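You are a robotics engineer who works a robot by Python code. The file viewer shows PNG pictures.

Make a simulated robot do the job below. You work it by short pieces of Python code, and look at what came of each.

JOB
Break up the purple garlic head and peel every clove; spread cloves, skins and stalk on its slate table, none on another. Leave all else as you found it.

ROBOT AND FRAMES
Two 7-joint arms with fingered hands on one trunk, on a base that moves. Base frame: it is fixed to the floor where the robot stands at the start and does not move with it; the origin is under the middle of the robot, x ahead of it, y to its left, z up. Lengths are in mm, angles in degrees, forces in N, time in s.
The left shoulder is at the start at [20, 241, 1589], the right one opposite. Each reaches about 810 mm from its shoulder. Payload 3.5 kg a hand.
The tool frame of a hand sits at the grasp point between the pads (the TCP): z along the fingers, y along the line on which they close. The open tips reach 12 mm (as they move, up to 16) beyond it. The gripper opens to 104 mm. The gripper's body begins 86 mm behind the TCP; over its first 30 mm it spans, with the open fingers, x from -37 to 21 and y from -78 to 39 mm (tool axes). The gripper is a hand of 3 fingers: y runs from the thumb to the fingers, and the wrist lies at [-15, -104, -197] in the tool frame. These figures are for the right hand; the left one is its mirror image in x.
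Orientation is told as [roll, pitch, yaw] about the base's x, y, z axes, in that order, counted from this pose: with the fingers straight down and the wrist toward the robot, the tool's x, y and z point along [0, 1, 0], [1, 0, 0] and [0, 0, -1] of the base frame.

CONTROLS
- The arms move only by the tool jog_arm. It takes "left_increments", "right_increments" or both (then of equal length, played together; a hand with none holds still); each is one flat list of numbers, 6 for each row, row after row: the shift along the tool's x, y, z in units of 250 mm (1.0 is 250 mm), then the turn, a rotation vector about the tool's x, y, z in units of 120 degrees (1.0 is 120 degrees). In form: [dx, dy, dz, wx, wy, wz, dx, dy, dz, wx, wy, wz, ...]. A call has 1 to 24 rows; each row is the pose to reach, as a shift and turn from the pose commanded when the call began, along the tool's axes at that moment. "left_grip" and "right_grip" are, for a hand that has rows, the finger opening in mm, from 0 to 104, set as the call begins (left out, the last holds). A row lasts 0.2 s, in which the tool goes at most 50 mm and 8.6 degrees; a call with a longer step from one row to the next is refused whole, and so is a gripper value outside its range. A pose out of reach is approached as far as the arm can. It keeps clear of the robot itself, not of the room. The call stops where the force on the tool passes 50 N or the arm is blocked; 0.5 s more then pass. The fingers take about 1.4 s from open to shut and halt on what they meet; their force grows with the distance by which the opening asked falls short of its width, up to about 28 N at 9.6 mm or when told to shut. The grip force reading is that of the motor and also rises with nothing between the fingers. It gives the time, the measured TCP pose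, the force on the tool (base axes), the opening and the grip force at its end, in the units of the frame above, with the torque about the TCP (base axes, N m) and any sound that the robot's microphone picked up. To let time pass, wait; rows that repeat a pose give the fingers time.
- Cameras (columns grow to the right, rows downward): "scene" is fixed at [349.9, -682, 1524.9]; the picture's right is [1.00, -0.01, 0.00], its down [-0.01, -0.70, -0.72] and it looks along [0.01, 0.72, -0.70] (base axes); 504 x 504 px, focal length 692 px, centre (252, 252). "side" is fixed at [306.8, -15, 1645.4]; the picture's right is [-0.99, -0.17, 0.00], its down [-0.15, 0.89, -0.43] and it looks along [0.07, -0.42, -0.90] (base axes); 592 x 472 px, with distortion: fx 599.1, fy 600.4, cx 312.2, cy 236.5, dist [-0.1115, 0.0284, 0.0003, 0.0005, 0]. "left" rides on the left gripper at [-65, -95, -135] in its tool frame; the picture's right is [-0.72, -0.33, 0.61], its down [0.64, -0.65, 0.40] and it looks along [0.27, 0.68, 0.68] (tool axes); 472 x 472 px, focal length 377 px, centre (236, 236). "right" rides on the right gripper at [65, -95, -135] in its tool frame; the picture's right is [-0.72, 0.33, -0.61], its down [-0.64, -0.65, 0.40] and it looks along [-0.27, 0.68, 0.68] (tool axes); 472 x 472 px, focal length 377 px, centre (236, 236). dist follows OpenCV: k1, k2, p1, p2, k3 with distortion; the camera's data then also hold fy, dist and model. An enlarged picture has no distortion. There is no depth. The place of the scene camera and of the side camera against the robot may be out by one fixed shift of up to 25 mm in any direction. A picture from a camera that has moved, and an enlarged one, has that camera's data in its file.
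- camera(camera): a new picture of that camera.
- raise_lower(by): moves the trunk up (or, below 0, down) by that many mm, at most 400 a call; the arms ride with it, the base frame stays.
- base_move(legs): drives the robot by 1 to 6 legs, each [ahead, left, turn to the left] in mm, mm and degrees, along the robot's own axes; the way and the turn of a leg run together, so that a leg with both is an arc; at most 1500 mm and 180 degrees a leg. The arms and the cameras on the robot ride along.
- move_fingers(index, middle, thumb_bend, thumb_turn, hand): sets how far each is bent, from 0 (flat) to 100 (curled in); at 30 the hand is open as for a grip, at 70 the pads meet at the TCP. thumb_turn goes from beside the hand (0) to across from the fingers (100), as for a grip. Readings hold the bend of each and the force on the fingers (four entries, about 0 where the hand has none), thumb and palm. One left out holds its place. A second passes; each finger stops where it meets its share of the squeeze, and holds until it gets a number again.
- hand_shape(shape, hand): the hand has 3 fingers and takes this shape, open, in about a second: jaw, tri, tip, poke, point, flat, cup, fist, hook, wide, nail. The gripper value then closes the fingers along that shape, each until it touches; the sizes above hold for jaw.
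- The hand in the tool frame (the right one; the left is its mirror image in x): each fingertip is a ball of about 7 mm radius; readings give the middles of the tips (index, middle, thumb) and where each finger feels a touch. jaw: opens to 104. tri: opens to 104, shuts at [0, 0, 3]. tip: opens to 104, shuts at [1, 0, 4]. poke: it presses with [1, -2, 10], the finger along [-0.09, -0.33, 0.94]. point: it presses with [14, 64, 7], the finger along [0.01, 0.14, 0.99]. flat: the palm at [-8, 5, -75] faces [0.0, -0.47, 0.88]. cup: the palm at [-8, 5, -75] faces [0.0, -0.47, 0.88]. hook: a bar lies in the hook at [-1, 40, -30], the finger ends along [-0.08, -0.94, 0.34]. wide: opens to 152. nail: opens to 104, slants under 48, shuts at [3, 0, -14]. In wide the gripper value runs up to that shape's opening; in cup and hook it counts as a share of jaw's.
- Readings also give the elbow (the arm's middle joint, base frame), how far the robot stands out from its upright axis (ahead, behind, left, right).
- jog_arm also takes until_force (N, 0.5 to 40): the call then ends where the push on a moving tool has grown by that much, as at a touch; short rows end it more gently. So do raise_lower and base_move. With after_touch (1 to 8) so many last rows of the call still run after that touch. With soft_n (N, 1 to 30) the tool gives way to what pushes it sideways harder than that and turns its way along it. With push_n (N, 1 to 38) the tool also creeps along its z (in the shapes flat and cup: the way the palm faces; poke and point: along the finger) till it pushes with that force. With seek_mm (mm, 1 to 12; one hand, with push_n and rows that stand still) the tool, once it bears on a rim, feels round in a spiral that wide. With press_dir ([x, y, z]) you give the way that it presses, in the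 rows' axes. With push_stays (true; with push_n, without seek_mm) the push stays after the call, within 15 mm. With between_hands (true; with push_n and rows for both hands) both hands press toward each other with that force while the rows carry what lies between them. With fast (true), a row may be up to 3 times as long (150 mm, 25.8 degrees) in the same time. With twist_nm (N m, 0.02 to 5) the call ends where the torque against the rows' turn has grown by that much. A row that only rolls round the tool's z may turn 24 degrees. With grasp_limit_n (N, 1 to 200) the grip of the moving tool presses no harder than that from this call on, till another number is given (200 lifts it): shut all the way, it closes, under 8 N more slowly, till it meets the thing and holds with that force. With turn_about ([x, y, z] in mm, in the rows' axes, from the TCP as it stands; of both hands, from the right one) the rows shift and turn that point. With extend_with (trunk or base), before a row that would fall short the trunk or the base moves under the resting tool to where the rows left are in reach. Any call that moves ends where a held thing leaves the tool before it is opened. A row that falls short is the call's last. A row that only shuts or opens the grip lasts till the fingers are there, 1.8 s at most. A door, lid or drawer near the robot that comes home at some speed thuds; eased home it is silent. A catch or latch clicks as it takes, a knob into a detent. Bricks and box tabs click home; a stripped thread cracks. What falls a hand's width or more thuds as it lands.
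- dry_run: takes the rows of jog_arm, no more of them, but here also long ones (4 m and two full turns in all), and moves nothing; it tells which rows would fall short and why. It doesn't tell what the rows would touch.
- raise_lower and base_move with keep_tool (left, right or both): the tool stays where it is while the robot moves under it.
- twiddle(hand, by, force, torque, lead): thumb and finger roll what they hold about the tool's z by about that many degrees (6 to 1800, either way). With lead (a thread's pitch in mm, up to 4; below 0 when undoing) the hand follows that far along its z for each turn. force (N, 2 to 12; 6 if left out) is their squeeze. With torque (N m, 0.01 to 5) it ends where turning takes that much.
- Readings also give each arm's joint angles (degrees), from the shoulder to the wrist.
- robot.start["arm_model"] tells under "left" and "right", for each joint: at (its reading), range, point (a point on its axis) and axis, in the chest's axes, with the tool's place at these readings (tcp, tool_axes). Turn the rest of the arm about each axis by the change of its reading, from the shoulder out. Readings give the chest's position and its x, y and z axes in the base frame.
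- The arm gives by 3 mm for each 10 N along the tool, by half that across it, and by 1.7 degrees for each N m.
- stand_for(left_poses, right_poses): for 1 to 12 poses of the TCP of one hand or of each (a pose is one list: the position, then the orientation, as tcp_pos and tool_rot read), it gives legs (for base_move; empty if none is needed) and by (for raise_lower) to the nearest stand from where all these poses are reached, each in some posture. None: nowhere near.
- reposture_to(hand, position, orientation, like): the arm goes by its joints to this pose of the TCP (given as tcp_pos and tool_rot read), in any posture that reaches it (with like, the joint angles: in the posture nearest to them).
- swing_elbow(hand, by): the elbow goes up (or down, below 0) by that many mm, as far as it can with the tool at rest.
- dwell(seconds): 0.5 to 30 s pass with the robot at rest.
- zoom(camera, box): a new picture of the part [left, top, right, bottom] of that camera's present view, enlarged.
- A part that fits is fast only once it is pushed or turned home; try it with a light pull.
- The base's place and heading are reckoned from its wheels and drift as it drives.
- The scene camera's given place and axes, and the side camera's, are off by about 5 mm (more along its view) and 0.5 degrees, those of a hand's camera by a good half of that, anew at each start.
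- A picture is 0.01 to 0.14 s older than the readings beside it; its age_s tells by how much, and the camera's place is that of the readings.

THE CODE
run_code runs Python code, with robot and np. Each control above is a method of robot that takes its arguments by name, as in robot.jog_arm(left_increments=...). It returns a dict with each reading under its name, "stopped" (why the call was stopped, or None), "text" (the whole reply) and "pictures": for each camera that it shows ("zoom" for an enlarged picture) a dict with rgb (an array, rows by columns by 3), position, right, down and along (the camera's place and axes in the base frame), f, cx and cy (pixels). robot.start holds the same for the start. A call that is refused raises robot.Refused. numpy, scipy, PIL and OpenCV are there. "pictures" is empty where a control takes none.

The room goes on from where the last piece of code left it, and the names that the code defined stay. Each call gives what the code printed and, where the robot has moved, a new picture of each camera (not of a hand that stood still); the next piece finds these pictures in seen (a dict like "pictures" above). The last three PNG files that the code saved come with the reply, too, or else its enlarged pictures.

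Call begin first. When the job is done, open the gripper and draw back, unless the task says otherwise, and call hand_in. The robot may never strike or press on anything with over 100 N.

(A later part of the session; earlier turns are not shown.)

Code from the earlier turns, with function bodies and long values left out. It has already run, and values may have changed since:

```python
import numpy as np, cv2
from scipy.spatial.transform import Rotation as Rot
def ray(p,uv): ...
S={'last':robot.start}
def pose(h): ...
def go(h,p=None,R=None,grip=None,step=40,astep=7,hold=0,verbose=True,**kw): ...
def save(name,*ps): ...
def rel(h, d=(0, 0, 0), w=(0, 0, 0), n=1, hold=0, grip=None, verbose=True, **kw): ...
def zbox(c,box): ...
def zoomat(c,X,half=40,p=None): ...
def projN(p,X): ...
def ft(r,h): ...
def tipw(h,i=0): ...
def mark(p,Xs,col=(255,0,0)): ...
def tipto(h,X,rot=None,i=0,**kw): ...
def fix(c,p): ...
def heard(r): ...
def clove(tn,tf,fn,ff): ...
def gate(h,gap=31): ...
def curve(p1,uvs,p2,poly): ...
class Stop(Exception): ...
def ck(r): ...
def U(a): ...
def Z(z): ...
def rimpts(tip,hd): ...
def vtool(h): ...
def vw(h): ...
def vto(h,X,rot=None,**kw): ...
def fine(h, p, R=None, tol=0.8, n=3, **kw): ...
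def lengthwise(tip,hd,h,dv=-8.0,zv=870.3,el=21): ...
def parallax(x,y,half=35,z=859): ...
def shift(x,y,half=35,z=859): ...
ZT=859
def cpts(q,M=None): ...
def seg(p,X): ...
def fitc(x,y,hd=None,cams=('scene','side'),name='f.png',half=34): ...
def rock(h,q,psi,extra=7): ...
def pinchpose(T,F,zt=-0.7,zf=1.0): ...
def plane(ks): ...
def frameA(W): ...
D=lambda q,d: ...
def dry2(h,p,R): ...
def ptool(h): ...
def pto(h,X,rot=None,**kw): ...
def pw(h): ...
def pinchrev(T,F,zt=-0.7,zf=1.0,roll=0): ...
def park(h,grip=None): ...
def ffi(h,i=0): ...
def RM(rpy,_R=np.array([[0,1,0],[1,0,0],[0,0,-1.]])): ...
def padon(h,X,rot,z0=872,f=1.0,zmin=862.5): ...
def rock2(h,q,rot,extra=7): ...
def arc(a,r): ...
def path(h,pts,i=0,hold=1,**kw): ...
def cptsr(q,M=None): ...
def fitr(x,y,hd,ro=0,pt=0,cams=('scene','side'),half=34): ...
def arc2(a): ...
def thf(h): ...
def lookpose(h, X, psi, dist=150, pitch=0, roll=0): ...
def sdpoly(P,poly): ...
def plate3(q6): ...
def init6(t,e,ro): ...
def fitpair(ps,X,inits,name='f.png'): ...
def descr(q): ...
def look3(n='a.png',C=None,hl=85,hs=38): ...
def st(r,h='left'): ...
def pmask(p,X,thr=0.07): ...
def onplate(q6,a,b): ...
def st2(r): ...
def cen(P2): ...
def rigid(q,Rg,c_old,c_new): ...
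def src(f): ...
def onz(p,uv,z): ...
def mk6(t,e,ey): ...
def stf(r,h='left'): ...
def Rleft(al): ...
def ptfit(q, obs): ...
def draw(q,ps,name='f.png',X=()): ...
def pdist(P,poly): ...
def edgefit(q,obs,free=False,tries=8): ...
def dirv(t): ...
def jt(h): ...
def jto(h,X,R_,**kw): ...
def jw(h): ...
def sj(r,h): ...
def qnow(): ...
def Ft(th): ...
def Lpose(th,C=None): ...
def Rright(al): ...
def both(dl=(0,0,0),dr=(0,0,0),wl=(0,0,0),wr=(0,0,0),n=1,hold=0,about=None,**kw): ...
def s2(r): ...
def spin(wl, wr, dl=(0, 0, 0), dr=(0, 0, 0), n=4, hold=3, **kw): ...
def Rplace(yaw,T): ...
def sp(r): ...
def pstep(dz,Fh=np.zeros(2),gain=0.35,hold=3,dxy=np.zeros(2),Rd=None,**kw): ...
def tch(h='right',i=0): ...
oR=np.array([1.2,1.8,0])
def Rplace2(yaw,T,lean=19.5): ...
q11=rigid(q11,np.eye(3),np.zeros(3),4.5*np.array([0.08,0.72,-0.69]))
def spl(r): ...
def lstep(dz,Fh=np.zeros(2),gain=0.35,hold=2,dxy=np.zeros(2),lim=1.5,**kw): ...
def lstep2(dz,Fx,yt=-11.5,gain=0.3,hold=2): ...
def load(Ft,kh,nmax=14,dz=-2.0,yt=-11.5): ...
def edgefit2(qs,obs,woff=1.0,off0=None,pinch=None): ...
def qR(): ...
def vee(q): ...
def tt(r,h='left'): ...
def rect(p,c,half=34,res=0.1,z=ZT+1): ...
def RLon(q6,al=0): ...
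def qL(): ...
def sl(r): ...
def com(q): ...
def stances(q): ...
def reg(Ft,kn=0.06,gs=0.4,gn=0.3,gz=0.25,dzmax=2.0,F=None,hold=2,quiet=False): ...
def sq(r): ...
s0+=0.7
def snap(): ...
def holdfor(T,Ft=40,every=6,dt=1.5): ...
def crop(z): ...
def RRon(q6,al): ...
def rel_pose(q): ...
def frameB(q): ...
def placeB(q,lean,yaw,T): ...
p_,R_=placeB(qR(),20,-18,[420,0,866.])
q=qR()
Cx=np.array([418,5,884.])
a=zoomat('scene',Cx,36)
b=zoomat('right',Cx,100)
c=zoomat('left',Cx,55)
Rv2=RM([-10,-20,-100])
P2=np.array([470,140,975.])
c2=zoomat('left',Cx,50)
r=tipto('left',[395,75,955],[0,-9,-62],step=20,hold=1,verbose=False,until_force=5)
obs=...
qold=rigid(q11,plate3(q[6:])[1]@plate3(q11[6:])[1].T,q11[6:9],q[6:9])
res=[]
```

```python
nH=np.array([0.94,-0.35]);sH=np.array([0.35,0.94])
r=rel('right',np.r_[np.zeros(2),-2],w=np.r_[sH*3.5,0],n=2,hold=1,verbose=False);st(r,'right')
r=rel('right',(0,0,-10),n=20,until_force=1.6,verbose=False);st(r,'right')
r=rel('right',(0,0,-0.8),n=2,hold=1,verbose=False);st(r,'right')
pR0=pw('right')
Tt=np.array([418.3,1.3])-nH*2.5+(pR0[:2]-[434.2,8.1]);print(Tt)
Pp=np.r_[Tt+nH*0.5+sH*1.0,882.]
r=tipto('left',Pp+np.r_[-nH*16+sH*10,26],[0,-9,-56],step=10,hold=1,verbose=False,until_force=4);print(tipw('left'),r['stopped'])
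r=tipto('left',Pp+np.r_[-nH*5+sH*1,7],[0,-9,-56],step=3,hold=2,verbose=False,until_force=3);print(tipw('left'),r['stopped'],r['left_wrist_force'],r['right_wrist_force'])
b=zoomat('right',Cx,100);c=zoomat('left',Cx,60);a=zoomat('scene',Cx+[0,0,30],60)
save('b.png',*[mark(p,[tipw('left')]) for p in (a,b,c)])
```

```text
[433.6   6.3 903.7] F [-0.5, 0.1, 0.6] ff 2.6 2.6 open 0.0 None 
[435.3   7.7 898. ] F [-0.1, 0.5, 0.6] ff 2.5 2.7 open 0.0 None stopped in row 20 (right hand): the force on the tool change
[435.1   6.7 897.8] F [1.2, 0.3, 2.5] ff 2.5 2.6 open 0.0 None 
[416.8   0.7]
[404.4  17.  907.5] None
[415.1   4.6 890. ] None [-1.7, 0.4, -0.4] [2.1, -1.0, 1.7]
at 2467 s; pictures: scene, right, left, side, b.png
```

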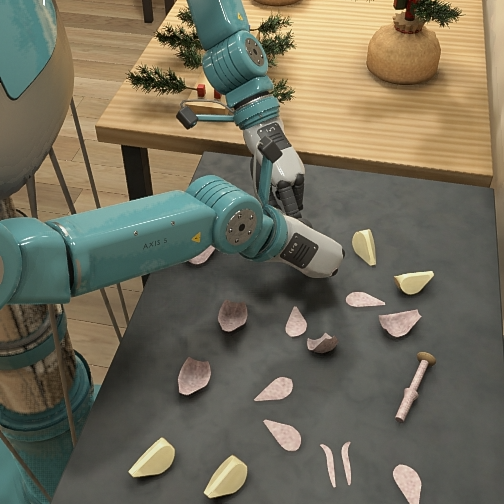

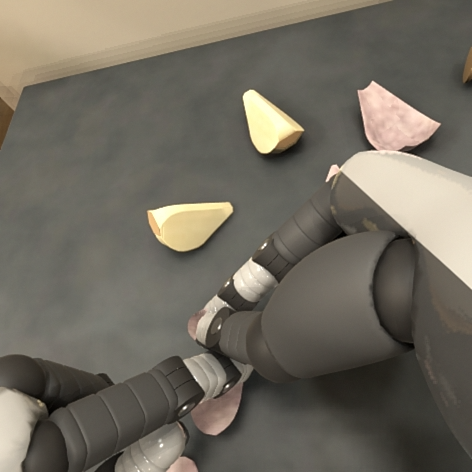

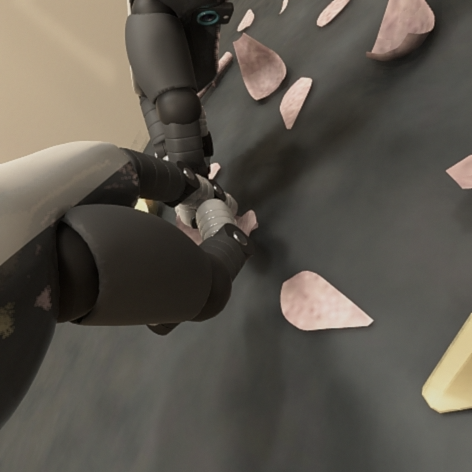

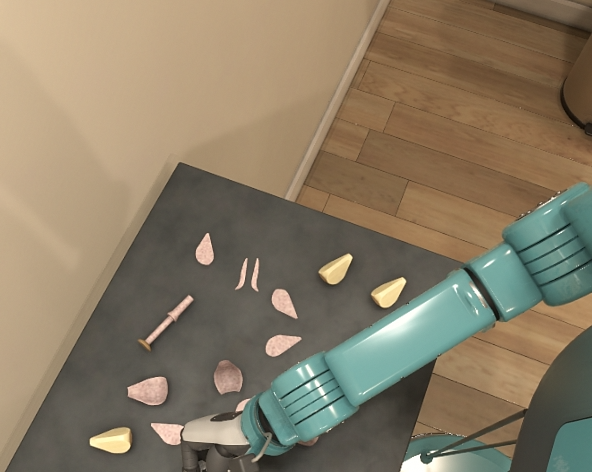

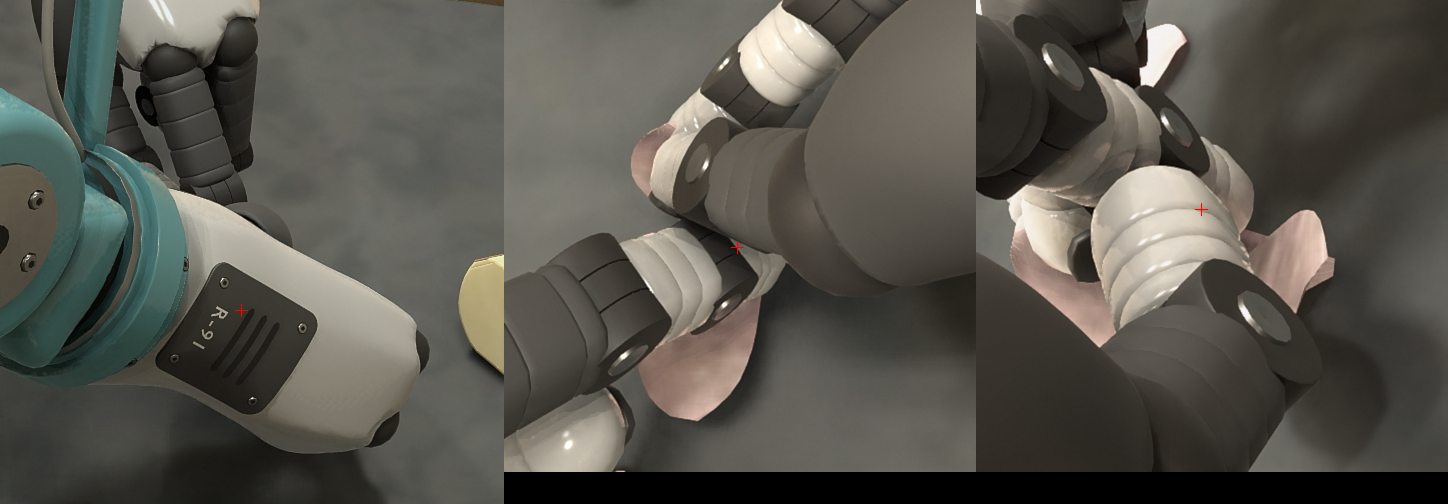

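```python
def sq2(r):
    t_=tipw('left');F=np.array(r.get('left_mean force',r['left_wrist_force']));FL=np.array(r.get('right_mean force',r['right_wrist_force']))
    print('t%.0f'%r['t'],'tip n %.1f s %.1f z %.1f'%(t_[:2]@nH-391,t_[:2]@sH-s0,t_[2]),'F n %.1f s %.1f z %.1f'%(F[:2]@nH,F[:2]@sH,F[2]),'ff',r['left_finger forces'][0],'| R n %.1f s %.1f z %.1f'%(FL[:2]@nH,FL[:2]@sH,FL[2]),'ff',r['right_finger forces'][0],r['right_finger forces'][4],heard(r),(r['stopped'] or '')[:40])
s0=float(tipw('left')[:2]@sH+2.0)
r=rel('left',np.r_[sH*2.5-nH*1.0,-3],n=3,hold=1,verbose=False);sq2(r)
r=rel('left',(0,0,-10),n=20,until_force=2.5,verbose=False);sq2(r);print(tch('left'))
r=rel('left',(0,0,-2),n=4,hold=1,verbose=False);sq2(r);print(tch('left'))
b=zoomat('right',Cx,100);c=zoomat('left',Cx,60)
save('b.png',*[mark(p,[tipw('left')]) for p in (b,c)])
```

```text
t2468 tip n -0.2 s -0.6 z 886.1 F n -0.9 s 1.2 z -0.1 ff 0.0 | R n 3.0 s 0.7 z 1.4 ff 3.2 4.9 None 
t2472 tip n -0.9 s -1.0 z 881.5 F n -0.7 s 0.2 z 1.9 ff 1.6 | R n 0.4 s 0.5 z 1.8 ff 2.3 2.8 None stopped in row 15 (left hand): the force
[-1.8 -0.4 -5.1]
t2473 tip n -1.6 s -1.4 z 880.9 F n 0.0 s 0.5 z 2.6 ff 2.8 | R n 0.3 s 0.6 z 1.0 ff 2.3 4.0 None 
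[-2.4  0.7 -5.2]
at 2473 s; pictures: scene, left, side, b.png
```

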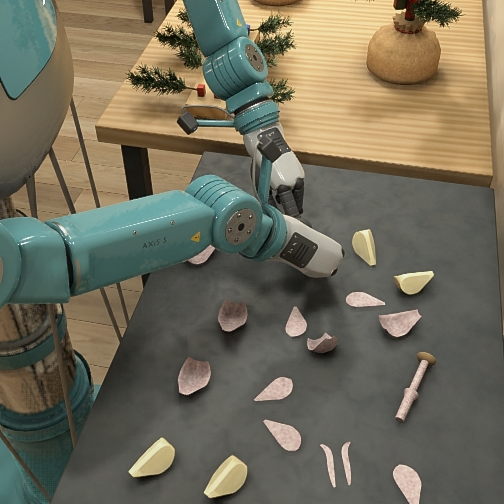

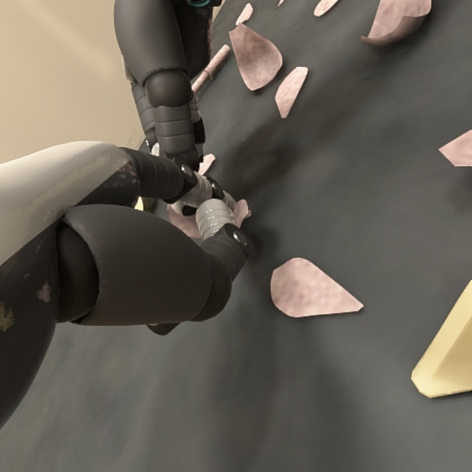

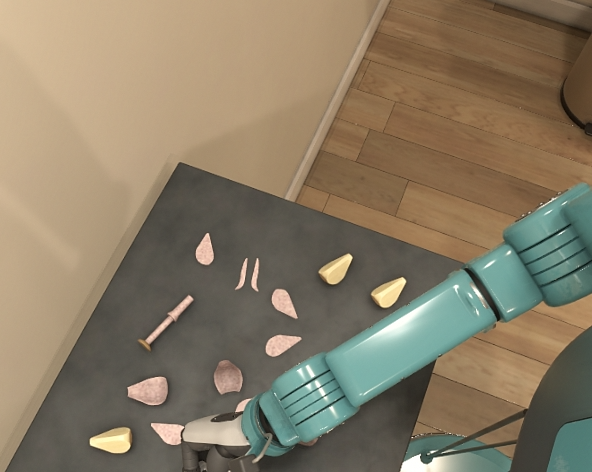

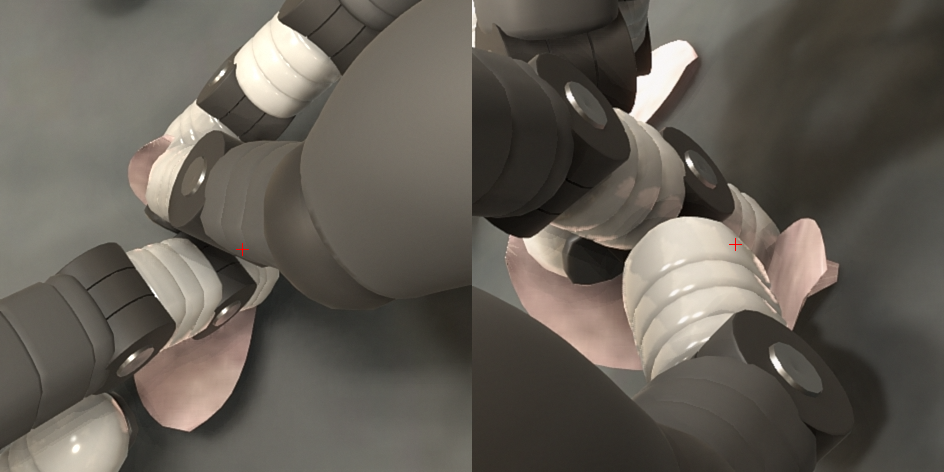

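```python
s0+=0.6;RPd2=RM([0,-9,-56])
def reg2(Ft,kn=0.05,gs=0.4,gn=0.3,gz=0.25,dzmax=2.0,F=None,hold=2,quiet=False):
    r=S['last'];F=np.array(r['left_wrist_force'] if F is None else F);p_,R_=pose('left');t_=tipw('left')
    w=Rot.from_matrix(RPd2@R_.T).as_rotvec()*0.5
    if np.linalg.norm(w)>np.radians(2):w*=np.radians(2)/np.linalg.norm(w)
    dn=np.clip(gn*(F[:2]@nH+kn*F[2]),-1.2,1.2)
    ds=np.clip(gs*(s0-t_[:2]@sH)+0.1*(F[:2]@sH),-1.2,1.2)
    dz=np.clip(gz*(F[2]-Ft),-dzmax,3)
    d=np.r_[dn*nH+ds*sH,dz]+(Rot.from_rotvec(w).as_matrix()-np.eye(3))@(p_-t_)
    r=rel('left',d,np.degrees(w),n=2,hold=hold,verbose=False)
    if not quiet: sq2(r)
    return r
for k in range(3): r=reg2(4,gs=0.6)
for k in range(14):
    r=reg2(21)
    if r['stopped'] or r['left_wrist_force'][2]>19 or tipw('left')[2]<874 or abs(tipw('left')[:2]@sH-s0)>3.5:break
b=zoomat('right',Cx,100);c=zoomat('left',Cx,60)
save('b.png',b,c)
```

```text
t2474 tip n -1.5 s 0.5 z 880.7 F n 0.7 s -0.5 z 2.9 ff 3.3 | R n -0.0 s 1.2 z 0.6 ff 2.2 4.1 None 
t2475 tip n -2.1 s -0.0 z 881.8 F n -0.5 s -0.2 z 3.3 ff 3.0 | R n 0.7 s 1.0 z 0.6 ff 2.4 4.2 None 
t2476 tip n -1.2 s 0.1 z 880.8 F n -0.2 s -0.3 z 3.2 ff 3.4 | R n 1.5 s 0.6 z 0.7 ff 2.4 5.2 None 
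t2477 tip n -1.2 s -0.6 z 879.1 F n -0.8 s 0.7 z 6.0 ff 5.8 | R n 0.8 s 1.0 z 0.3 ff 2.5 5.7 None 
t2478 tip n 0.3 s -1.0 z 878.9 F n -2.1 s 0.7 z 7.2 ff 6.8 | R n 1.6 s 1.2 z 0.3 ff 2.7 6.3 None 
t2479 tip n 1.4 s -0.3 z 878.3 F n -1.9 s 0.9 z 9.6 ff 9.1 | R n 1.6 s 1.4 z -0.2 ff 2.7 6.0 None 
t2480 tip n -2.0 s 0.3 z 877.9 F n -2.1 s 2.2 z 12.1 ff 12.9 | R n 0.6 s 2.0 z -0.1 ff 2.1 3.2 None 
t2482 tip n -1.6 s 0.9 z 878.1 F n -2.4 s 1.9 z 12.9 ff 14.2 | R n 1.9 s 1.2 z 0.1 ff 2.8 9.8 None 
t2483 tip n -0.9 s 2.2 z 876.7 F n -2.1 s 2.2 z 15.9 ff 19.5 | R n 1.0 s 2.6 z -0.1 ff 2.0 6.4 None 
t2484 tip n 0.6 s 0.4 z 877.0 F n -3.1 s 4.0 z 18.5 ff 21.9 | R n 1.6 s 2.7 z 0.3 ff 2.8 9.5 None
at 2484 s; pictures: scene, left, side, b.png
```

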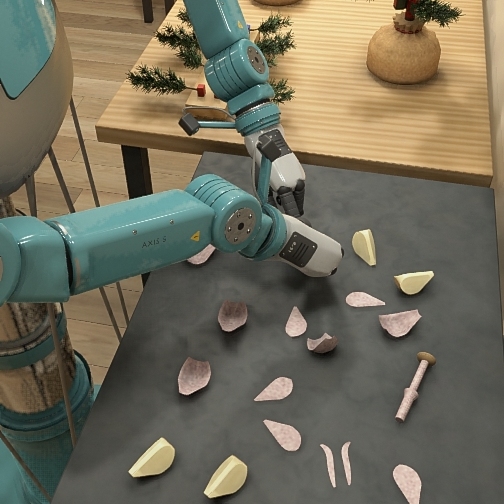

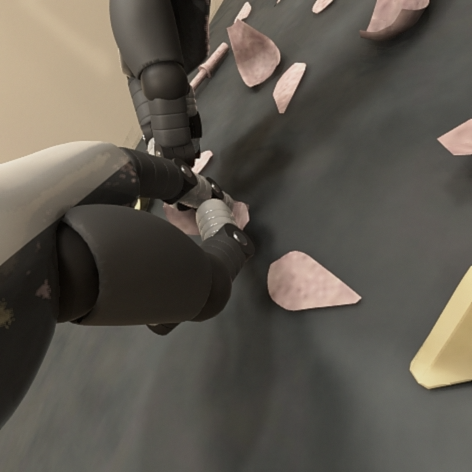

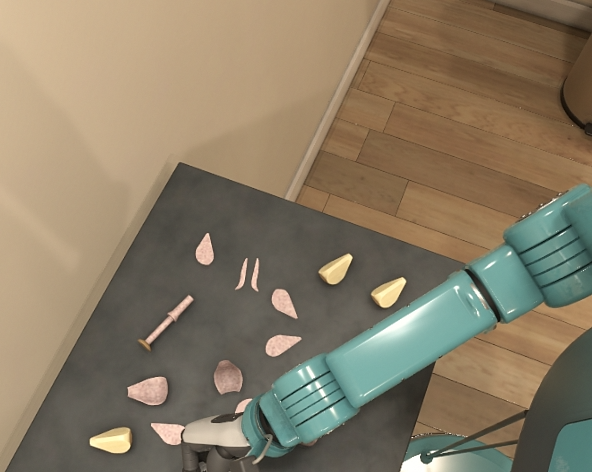

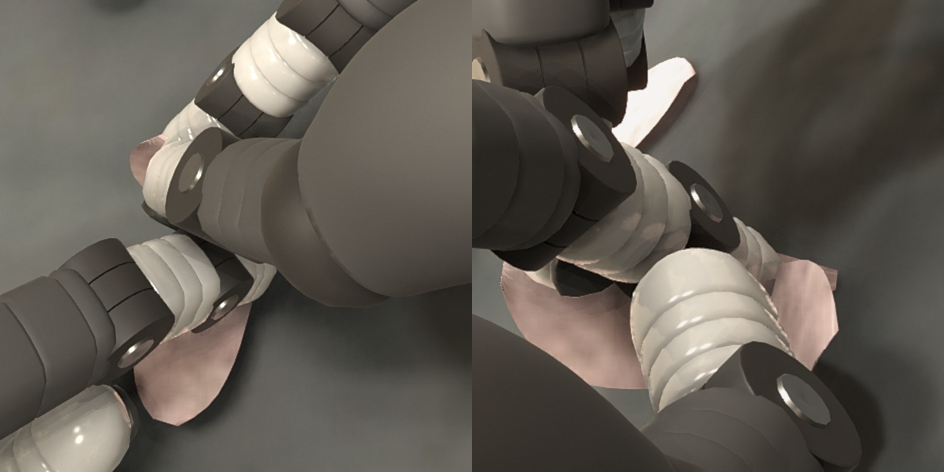

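```python
for k in range(12):
    r=reg2(0,kn=0.03,gz=0.3,gs=0.1,hold=1,quiet=True)
    if r['left_wrist_force'][2]<2.5:break
sq2(r)
r=rel('left',np.r_[-nH*3+sH*2,5],n=3,hold=1,verbose=False);sq2(r)
r=rel('left',np.r_[-nH*25+sH*25,35],n=5,hold=1,verbose=False);sq2(r)
r=tipto('left',[375,60,945],[0,-15,-30],step=15,hold=2,verbose=False,until_force=5)
st(r,'right')
b=zoomat('right',Cx,100);c=zoomat('left',Cx-[0,0,5],55)
save('b.png',b,c);pR,RR=pose('right')
```

```text
t2489 tip n -2.2 s 2.5 z 880.1 F n 2.3 s 1.1 z 1.9 ff 2.5 | R n 0.3 s 1.6 z 1.6 ff 2.0 4.1 None 
t2490 tip n -6.7 s 2.3 z 882.3 F n -0.2 s 0.2 z -0.1 ff 0.0 | R n -0.6 s 0.1 z -0.4 ff 2.2 2.3 None 
t2492 tip n -30.2 s 27.0 z 920.2 F n -0.1 s -0.6 z -0.5 ff 0.0 | R n 1.2 s 0.1 z 0.3 ff 2.2 2.4 None 
[434.6   7.2 896.8] F [-0.3, 0.5, -0.5] ff 2.7 2.7 open 0.0 None
at 2494 s; pictures: scene, left, side, b.png
```

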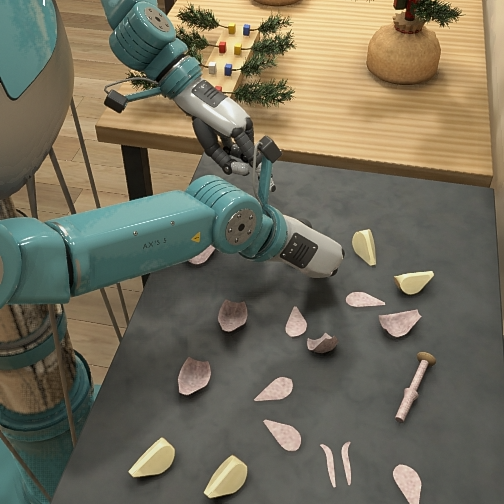

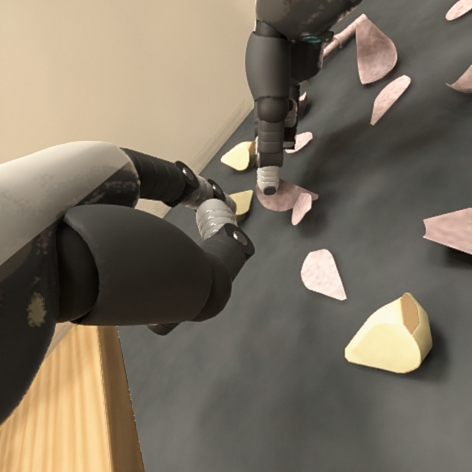

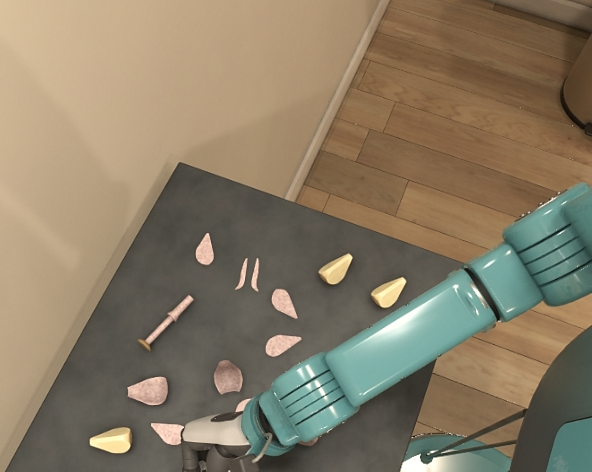

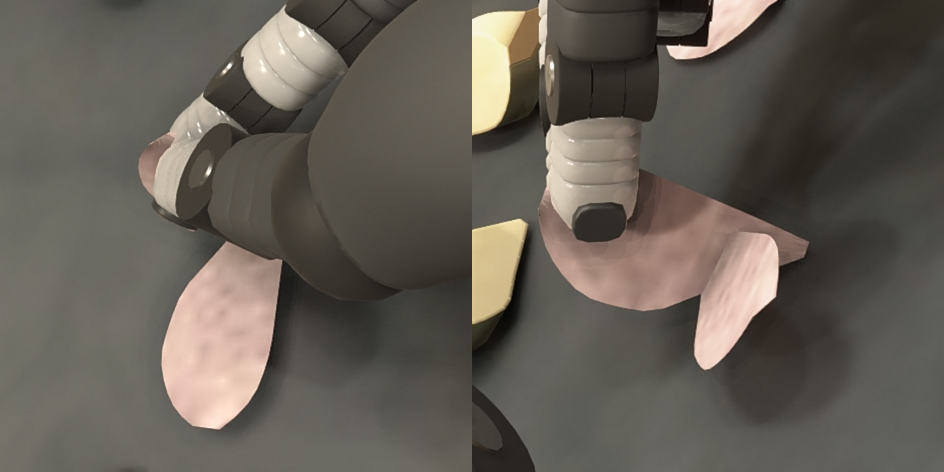

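```python
obs=[(1,c,[(168,169),(220,192),(280,219),(336,243),(333,257),(308,267),(227,297),(200,306),(170,311),(125,300),(95,278),(75,245),(68,210)]),
(0,c,[(258,233),(293,233),(304,245),(305,297),(275,330),(245,362),(234,370),(223,355),(226,300),(240,265)]),
(0,b,[(226,243),(190,282),(170,315),(162,355),(168,390),(183,415),(198,427),(220,429),(245,405),(265,375),(275,325),(281,262)]),
(1,b,[(174,132),(155,138),(141,152),(138,168),(145,185),(153,195)])]
res2=[]
for q0 in res:
    q0=rigid(q0,np.eye(3),np.zeros(3),np.array([-1,0,-8.]))
    qf=edgefit2([q0,rigid(q0,Rot.from_rotvec(np.r_[nH,0]*-0.25).as_matrix(),pw('right'),pw('right'))],obs,woff=0.7,off0=[0,4]);descr(qf);res2.append(qf)
    print('pinch in B',plate3(qf[6:])[1].T@(pw('right')-oR-qf[6:9]),frameB(qf).T.round(2).tolist())
draw(res2[0],[c,b],'a.png');draw(res2[1],[c,b],'b.png')
o_,d_=ray(c,(335,250));print('tip on table',o_+d_*(ZT+0.5-o_[2])/d_[2])
```

```text
rms 0.53 [0.8 3.8]
P tip [432.3  -5.4 869. ] ex [-0.82, 0.53, 0.22] ey [-0.47, -0.84, 0.29] n [0.34, 0.13, 0.93] zmin 868.4 zmax 881.5 cross at 13.5 [421.3   1.8 871.9] seam in plate [-0.2, 0.98, -0.0]
Q tip [413.   -5.7 862. ] ex [0.55, 0.41, 0.73] ey [-0.11, -0.84, 0.54] n [0.83, -0.37, -0.41] zmin 861.2 zmax 900.8 cross at 14.2 [420.7   0.1 872.4] seam in plate [-0.36, 0.93, 0.0]
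seam dir [-0.29, -0.93, 0.24] angle 81.19890977807663
pinch in B [41.1  7.5 -1.6] [[0.47, 0.08, 0.88], [-0.29, -0.93, 0.24], [0.83, -0.37, -0.41]]
rms 0.91 [0.6 3.1]
P tip [432.1  -4.6 869.2] ex [-0.83, 0.5, 0.24] ey [-0.42, -0.85, 0.32] n [0.37, 0.17, 0.91] zmin 868.6 zmax 883.0 cross at 12.7 [421.6   1.8 872.3] seam in plate [-0.03, 1.0, 0.0]
Q tip [413.9  -5.8 861.2] ex [0.48, 0.43, 0.77] ey [-0.25, -0.77, 0.59] n [0.84, -0.48, -0.26] zmin 860.4 zmax 901.9 cross at 15.0 [421.1   0.6 872.7] seam in plate [-0.32, 0.95, -0.0]
seam dir [-0.39, -0.86, 0.32] angle 89.49094747400778
pinch in B [41.4  7.4  1.9] [[0.37, 0.16, 0.91], [-0.39, -0.86, 0.32], [0.84, -0.48, -0.26]]
tip on table [417.8  -7.4 859.5]
at 2494 s; pictures: a.png, b.png
```

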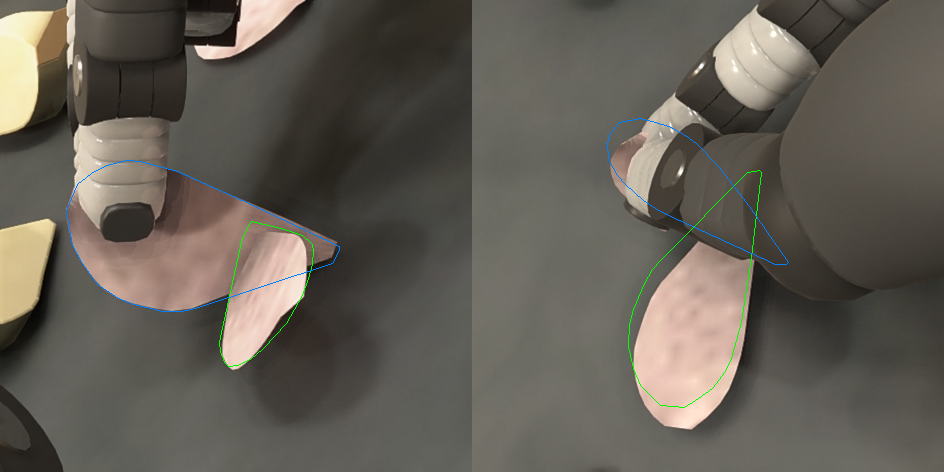

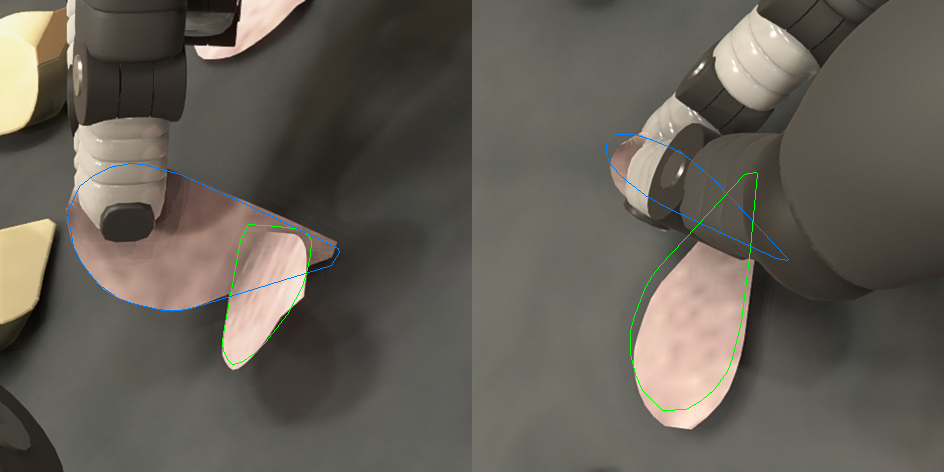

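```python
q4=res2[0].copy();q4[[2,8]]-=1.5
p_,R_=placeB(qR(),20,-18,[410,12,864.])
Rx=Rot.from_rotvec(np.r_[nH,0]*np.radians(3)).as_matrix();Pn=np.array([425,20,900.]);p_=Pn+Rx@(p_-Pn);R_=Rx@R_
print(p_,Rot.from_matrix(R_@RM([0,0,0]).T).as_euler('xyz',degrees=True),'wrist',p_+R_@[-15,-104,-197],'knuckle',p_+R_@[-16,55,-72]);dry2('right',p_,R_)
r=rel('left',(-10,15,5),n=2,verbose=False)
r=rel('right',(0,0,6),n=2,verbose=False)
r=go('right',p_,R_,step=3,astep=3,hold=2,verbose=False,until_force=3);st(r,'right');print([l for l in r['text'].split('\n') if 'short' in l])
q=qR();Cx=np.array([410,18,880.])
a=zoomat('scene',Cx,36);b=zoomat('right',Cx,100);c=zoomat('left',Cx,55)
draw(q,[a,b,c],'a.png',X=[pw('right')-oR]);save('b.png',a,b,c);descr(q)
```

```text
[425.1  12.4 903.7] [ 67.1  19.  -20.4] wrist [ 286.7 -136.   996.9] knuckle [452.6 -75.3 898.4]
right [425.  12. 904.]  every row is in reach
[426.7  17.5 903.9] F [0.4, 1.2, 0.6] ff 2.6 2.6 open 0.0 None 
[]
P tip [429.9  12.6 873. ] ex [-0.86, 0.48, 0.2] ey [-0.49, -0.87, -0.01] n [0.17, -0.11, 0.98] zmin 873.0 zmax 883.1 cross at 13.5 [418.3  19.  875.7] seam in plate [0.2, -0.98, 0.0]
Q tip [412.1  14.5 862.9] ex [0.4, 0.2, 0.9] ey [-0.18, -0.94, 0.29] n [0.9, -0.27, -0.34] zmin 862.9 zmax 908.5 cross at 14.2 [417.7  17.3 875.6] seam in plate [0.36, -0.93, -0.0]
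seam dir [0.31, 0.95, 0.05] angle 81.19890977807663
at 2498 s; pictures: scene, right, left, side, a.png, b.png
```

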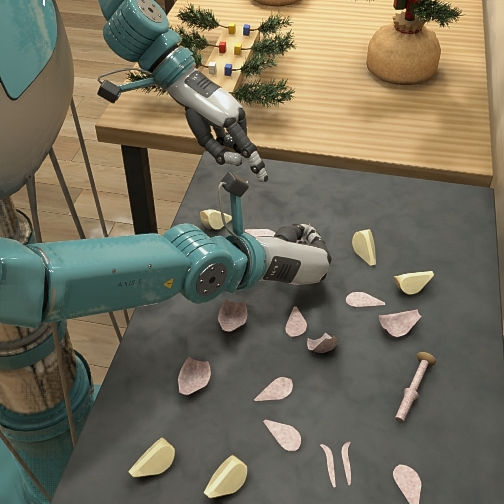

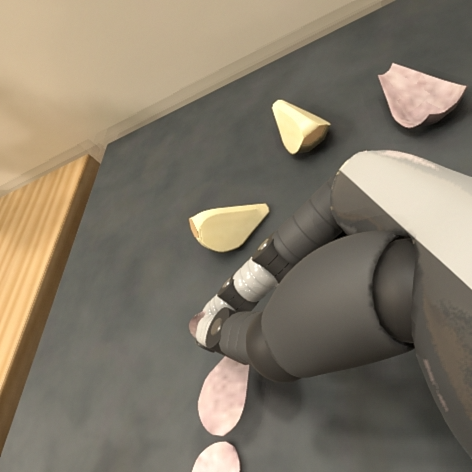

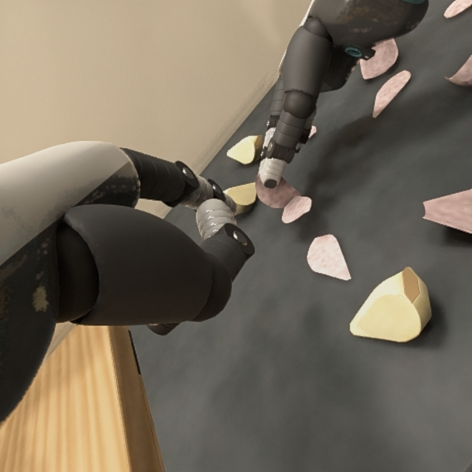

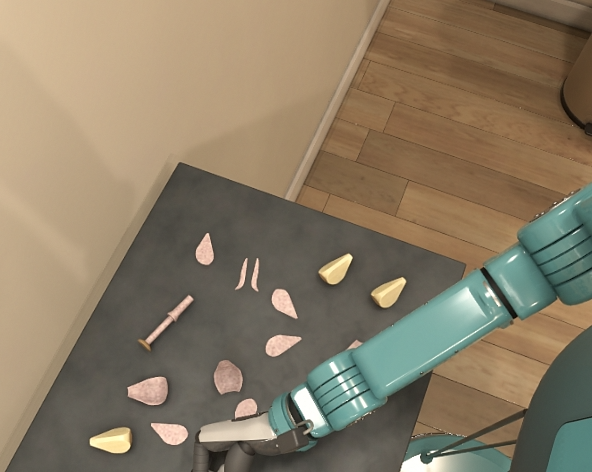

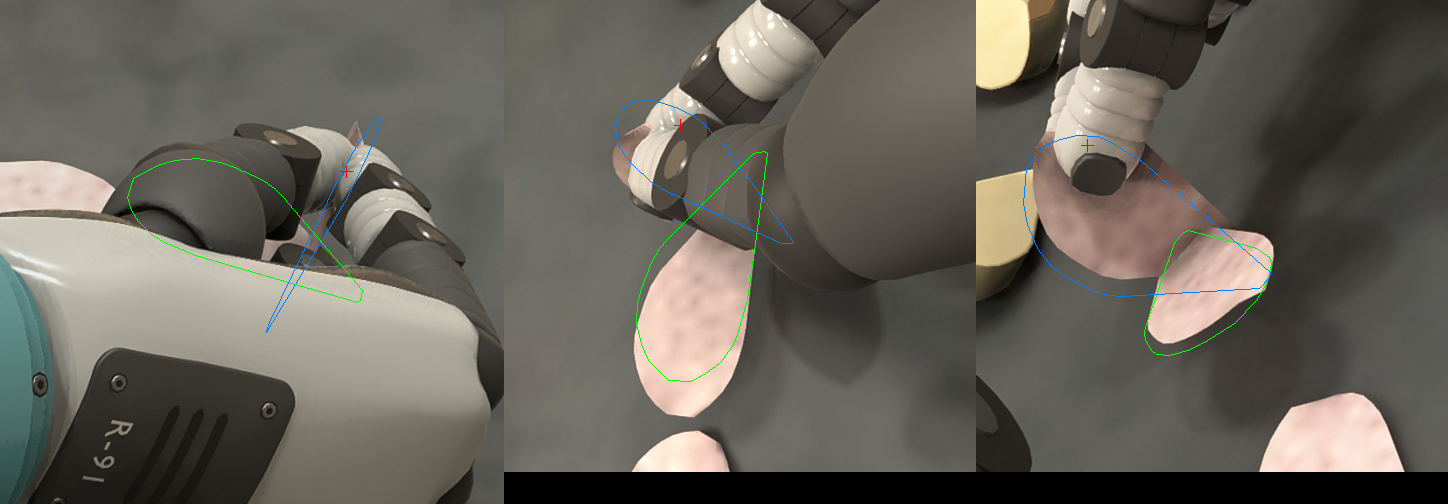

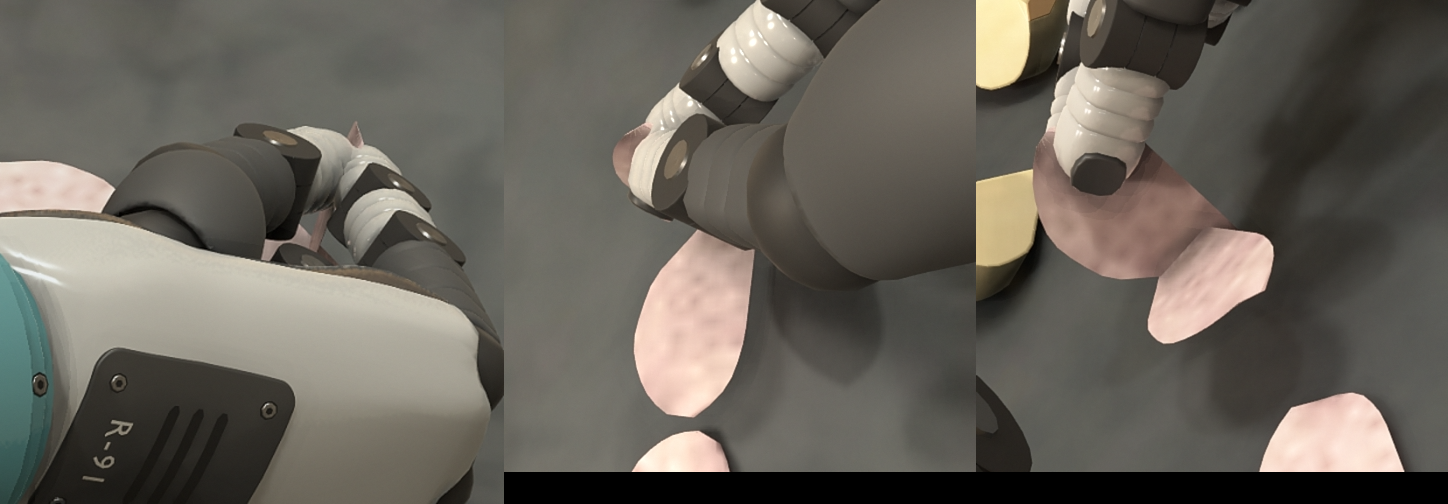

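```python
obs=[(1,c,[(170,147),(215,190),(255,228),(183,277),(150,279),(120,272),(85,250),(63,215),(57,175),(62,148)]),
(0,c,[(245,229),(283,233),(297,245),(290,289),(260,305),(220,332),(190,344),(175,335),(172,320),(183,280)]),
(0,b,[(193,230),(160,268),(138,305),(130,345),(137,380),(152,403),(168,414),(190,417),(215,392),(235,360),(245,310),(250,252)]),
(1,b,[(143,124),(125,130),(112,145),(109,160),(116,177),(124,186)]),(1,a,[(355,122),(348,133),(362,143),(310,245),(322,245),(330,215)])]
qf=edgefit2([q],obs,woff=0.7,off0=[0,4,0,0]);descr(qf);print('pinch in B',plate3(qf[6:])[1].T@(pw('right')-oR-qf[6:9]),frameB(qf).T.round(2).tolist())
pR,RR=pose('right');q4=qf.copy()
r=rel('right',(0,0,-9),n=18,until_force=1.6,verbose=False);st(r,'right')
r=rel('right',(0,0,-0.5),n=1,hold=1,verbose=False);st(r,'right')
q=qR();Tt=onplate(q[6:],0.4,-1);print(Tt)
Pp=np.r_[Tt[:2]+nH*0.5+sH*1.5,881.]
r=tipto('left',Pp+np.r_[-nH*18+sH*12,28],[0,-9,-56],step=10,hold=1,verbose=False,until_force=4);print(tipw('left'),r['stopped'])
r=tipto('left',Pp+np.r_[-nH*5.5+sH*1,6],[0,-9,-56],step=3,hold=2,verbose=False,until_force=3);print(tipw('left'),r['stopped'],r['left_wrist_force'],r['right_wrist_force'])
b=zoomat('right',Cx,100);c=zoomat('left',Cx,60);a=zoomat('scene',Cx+[0,0,10],36)
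save('b.png',*[mark(p,[tipw('left')]) for p in (a,b,c)])
```

```text
rms 0.54 [-0.7  4.5  0.6  0.1]
P tip [427.7  12.1 874.9] ex [-0.87, 0.45, 0.21] ey [-0.47, -0.88, -0.09] n [0.14, -0.18, 0.97] zmin 874.9 zmax 885.6 cross at 13.5 [416.   18.1 877.8] seam in plate [0.2, -0.98, -0.0]
Q tip [410.3  14.4 864.5] ex [0.37, 0.14, 0.92] ey [-0.17, -0.96, 0.21] n [0.91, -0.23, -0.33] zmin 864.5 zmax 911.0 cross at 14.2 [415.5  16.4 877.5] seam in plate [0.36, -0.93, 0.0]
seam dir [0.29, 0.95, 0.13] angle 81.19890977807664
pinch in B [42.   4.6  0.6] [[0.28, -0.22, 0.93], [-0.29, -0.95, -0.13], [0.91, -0.23, -0.33]]
[426.1  16.6 902. ] F [0.7, -0.1, 0.4] ff 2.6 2.7 open 0.0 None stopped in row 10 (right hand): the force on the tool change
[426.1  16.6 902. ] F [0.4, -0.2, -0.2] ff 2.6 2.7 open 0.0 None 
[409.9  14.  862.5]
[397.9  32.6 908.6] None
[406.3  18.4 886.8] None [-0.5, -0.2, -0.5] [0.4, 0.7, 1.2]
at 2507 s; pictures: scene, right, left, side, b.png
```

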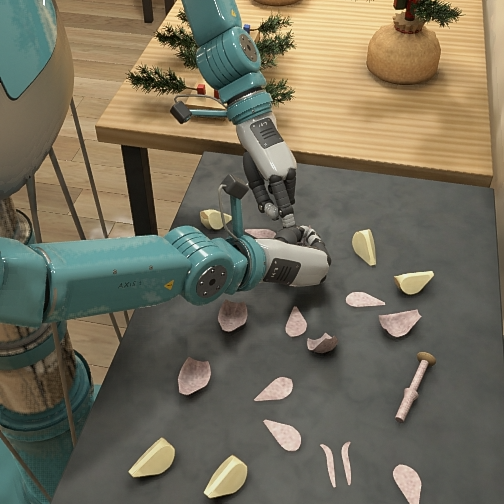

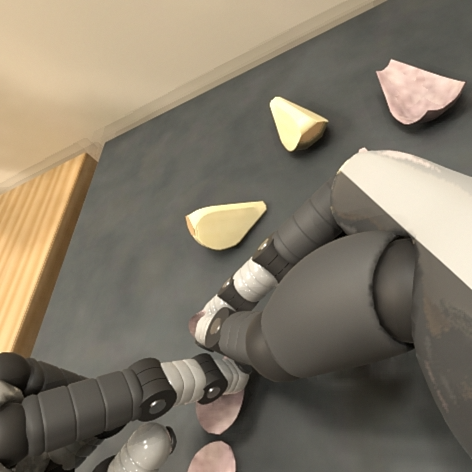

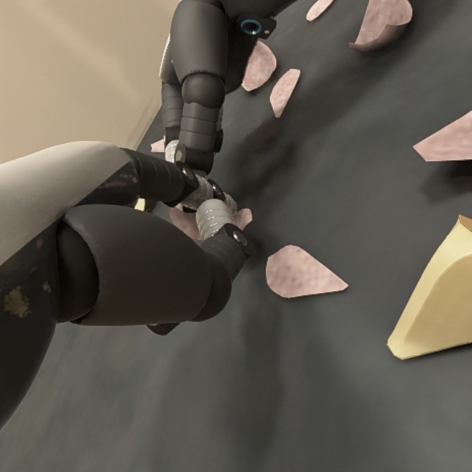

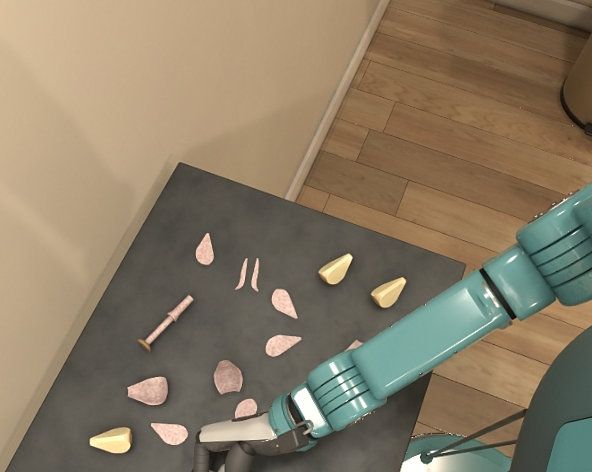

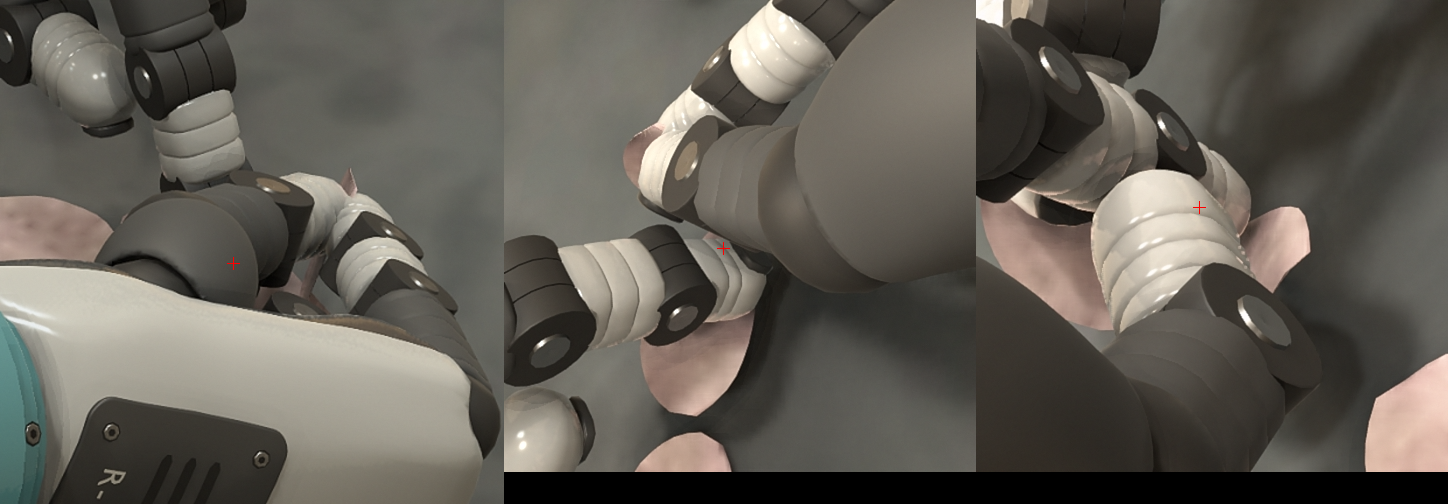

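```python
s0=float(tipw('left')[:2]@sH-0.5)
r=rel('left',np.r_[nH*1.5,-3],n=3,hold=1,until_force=2.5,verbose=False);sq2(r)
r=rel('left',(0,0,-8),n=16,until_force=2.5,verbose=False);sq2(r);print(tch('left'))
def side(r):
    F=np.array(r.get('left_mean force',r['left_wrist_force']));FL=np.array(r.get('right_mean force',r['right_wrist_force']))
    return (F[:2]+FL[:2])@sH/max(F[2]+FL[2],8)
for k in range(16):
    r=reg2(21,dzmax=1.5)
    if abs(side(r))>0.1: s0-=np.clip(3*side(r),-0.5,0.5)
    if r['stopped'] or r['left_wrist_force'][2]>19 or tipw('left')[2]<873 or abs(tipw('left')[:2]@sH-s0)>3.5 or abs(side(r))>0.28:break
print(side(r),s0)
b=zoomat('right',Cx,100);c=zoomat('left',Cx,60);a=zoomat('scene',Cx+[0,0,10],36)
save('b.png',a,b,c)
```

```text
t2508 tip n -15.3 s 0.8 z 884.7 F n -0.5 s -0.1 z -0.3 ff 0.1 | R n 0.2 s -0.0 z 0.0 ff 2.7 2.6 None 
t2510 tip n -14.7 s -0.1 z 883.1 F n 0.7 s 0.5 z 1.5 ff 1.4 | R n -0.1 s 0.2 z 1.2 ff 2.1 2.6 None stopped in row 9 (left hand): the force 
[-0.9  1.3 -5.5]
t2511 tip n -15.6 s 0.2 z 881.9 F n -0.4 s 0.4 z 3.0 ff 2.6 | R n -0.7 s 0.2 z 1.2 ff 1.9 2.8 None 
t2512 tip n -12.2 s 0.3 z 880.9 F n -0.9 s 0.6 z 4.2 ff 4.4 | R n -0.7 s 0.0 z 0.8 ff 2.1 3.3 None 
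t2513 tip n -12.9 s -1.5 z 881.5 F n -1.8 s 1.0 z 5.9 ff 5.2 | R n -1.1 s -0.1 z 0.7 ff 2.0 3.7 None 
t2514 tip n -12.6 s 1.1 z 880.4 F n -1.2 s 0.3 z 6.3 ff 6.8 | R n -0.4 s -0.6 z 0.6 ff 2.0 5.7 None 
t2515 tip n -11.6 s 1.1 z 880.2 F n -1.1 s 0.2 z 7.7 ff 7.8 | R n -0.4 s 0.7 z 0.3 ff 2.0 5.6 None 
t2516 tip n -13.1 s 1.1 z 879.6 F n -1.6 s 1.9 z 10.3 ff 10.3 | R n -0.9 s -0.2 z 0.5 ff 1.8 6.0 None 
t2517 tip n -13.5 s 1.2 z 879.1 F n -2.0 s 1.7 z 12.0 ff 12.1 | R n -1.5 s 0.3 z 0.3 ff 1.6 6.1 None 
t2518 tip n -13.2 s 0.8 z 878.8 F n -1.8 s 3.3 z 14.1 ff 14.8 | R n -1.3 s -0.8 z 0.4 ff 1.5 8.4 None 
t2519 tip n -11.8 s 1.1 z 879.9 F n -2.4 s 2.4 z 15.2 ff 14.7 | R n -1.1 s -0.3 z 0.5 ff 1.6 8.6 None 
t2520 tip n -16.6 s 2.0 z 867.7 F n 0.1 s 0.1 z 1.2 ff 0.0 | R n -0.1 s 0.0 z 0.2 ff 2.5 2.5 None 
0.0209875 156.48613707077942
at 2520 s; pictures: scene, left, side, b.png
```

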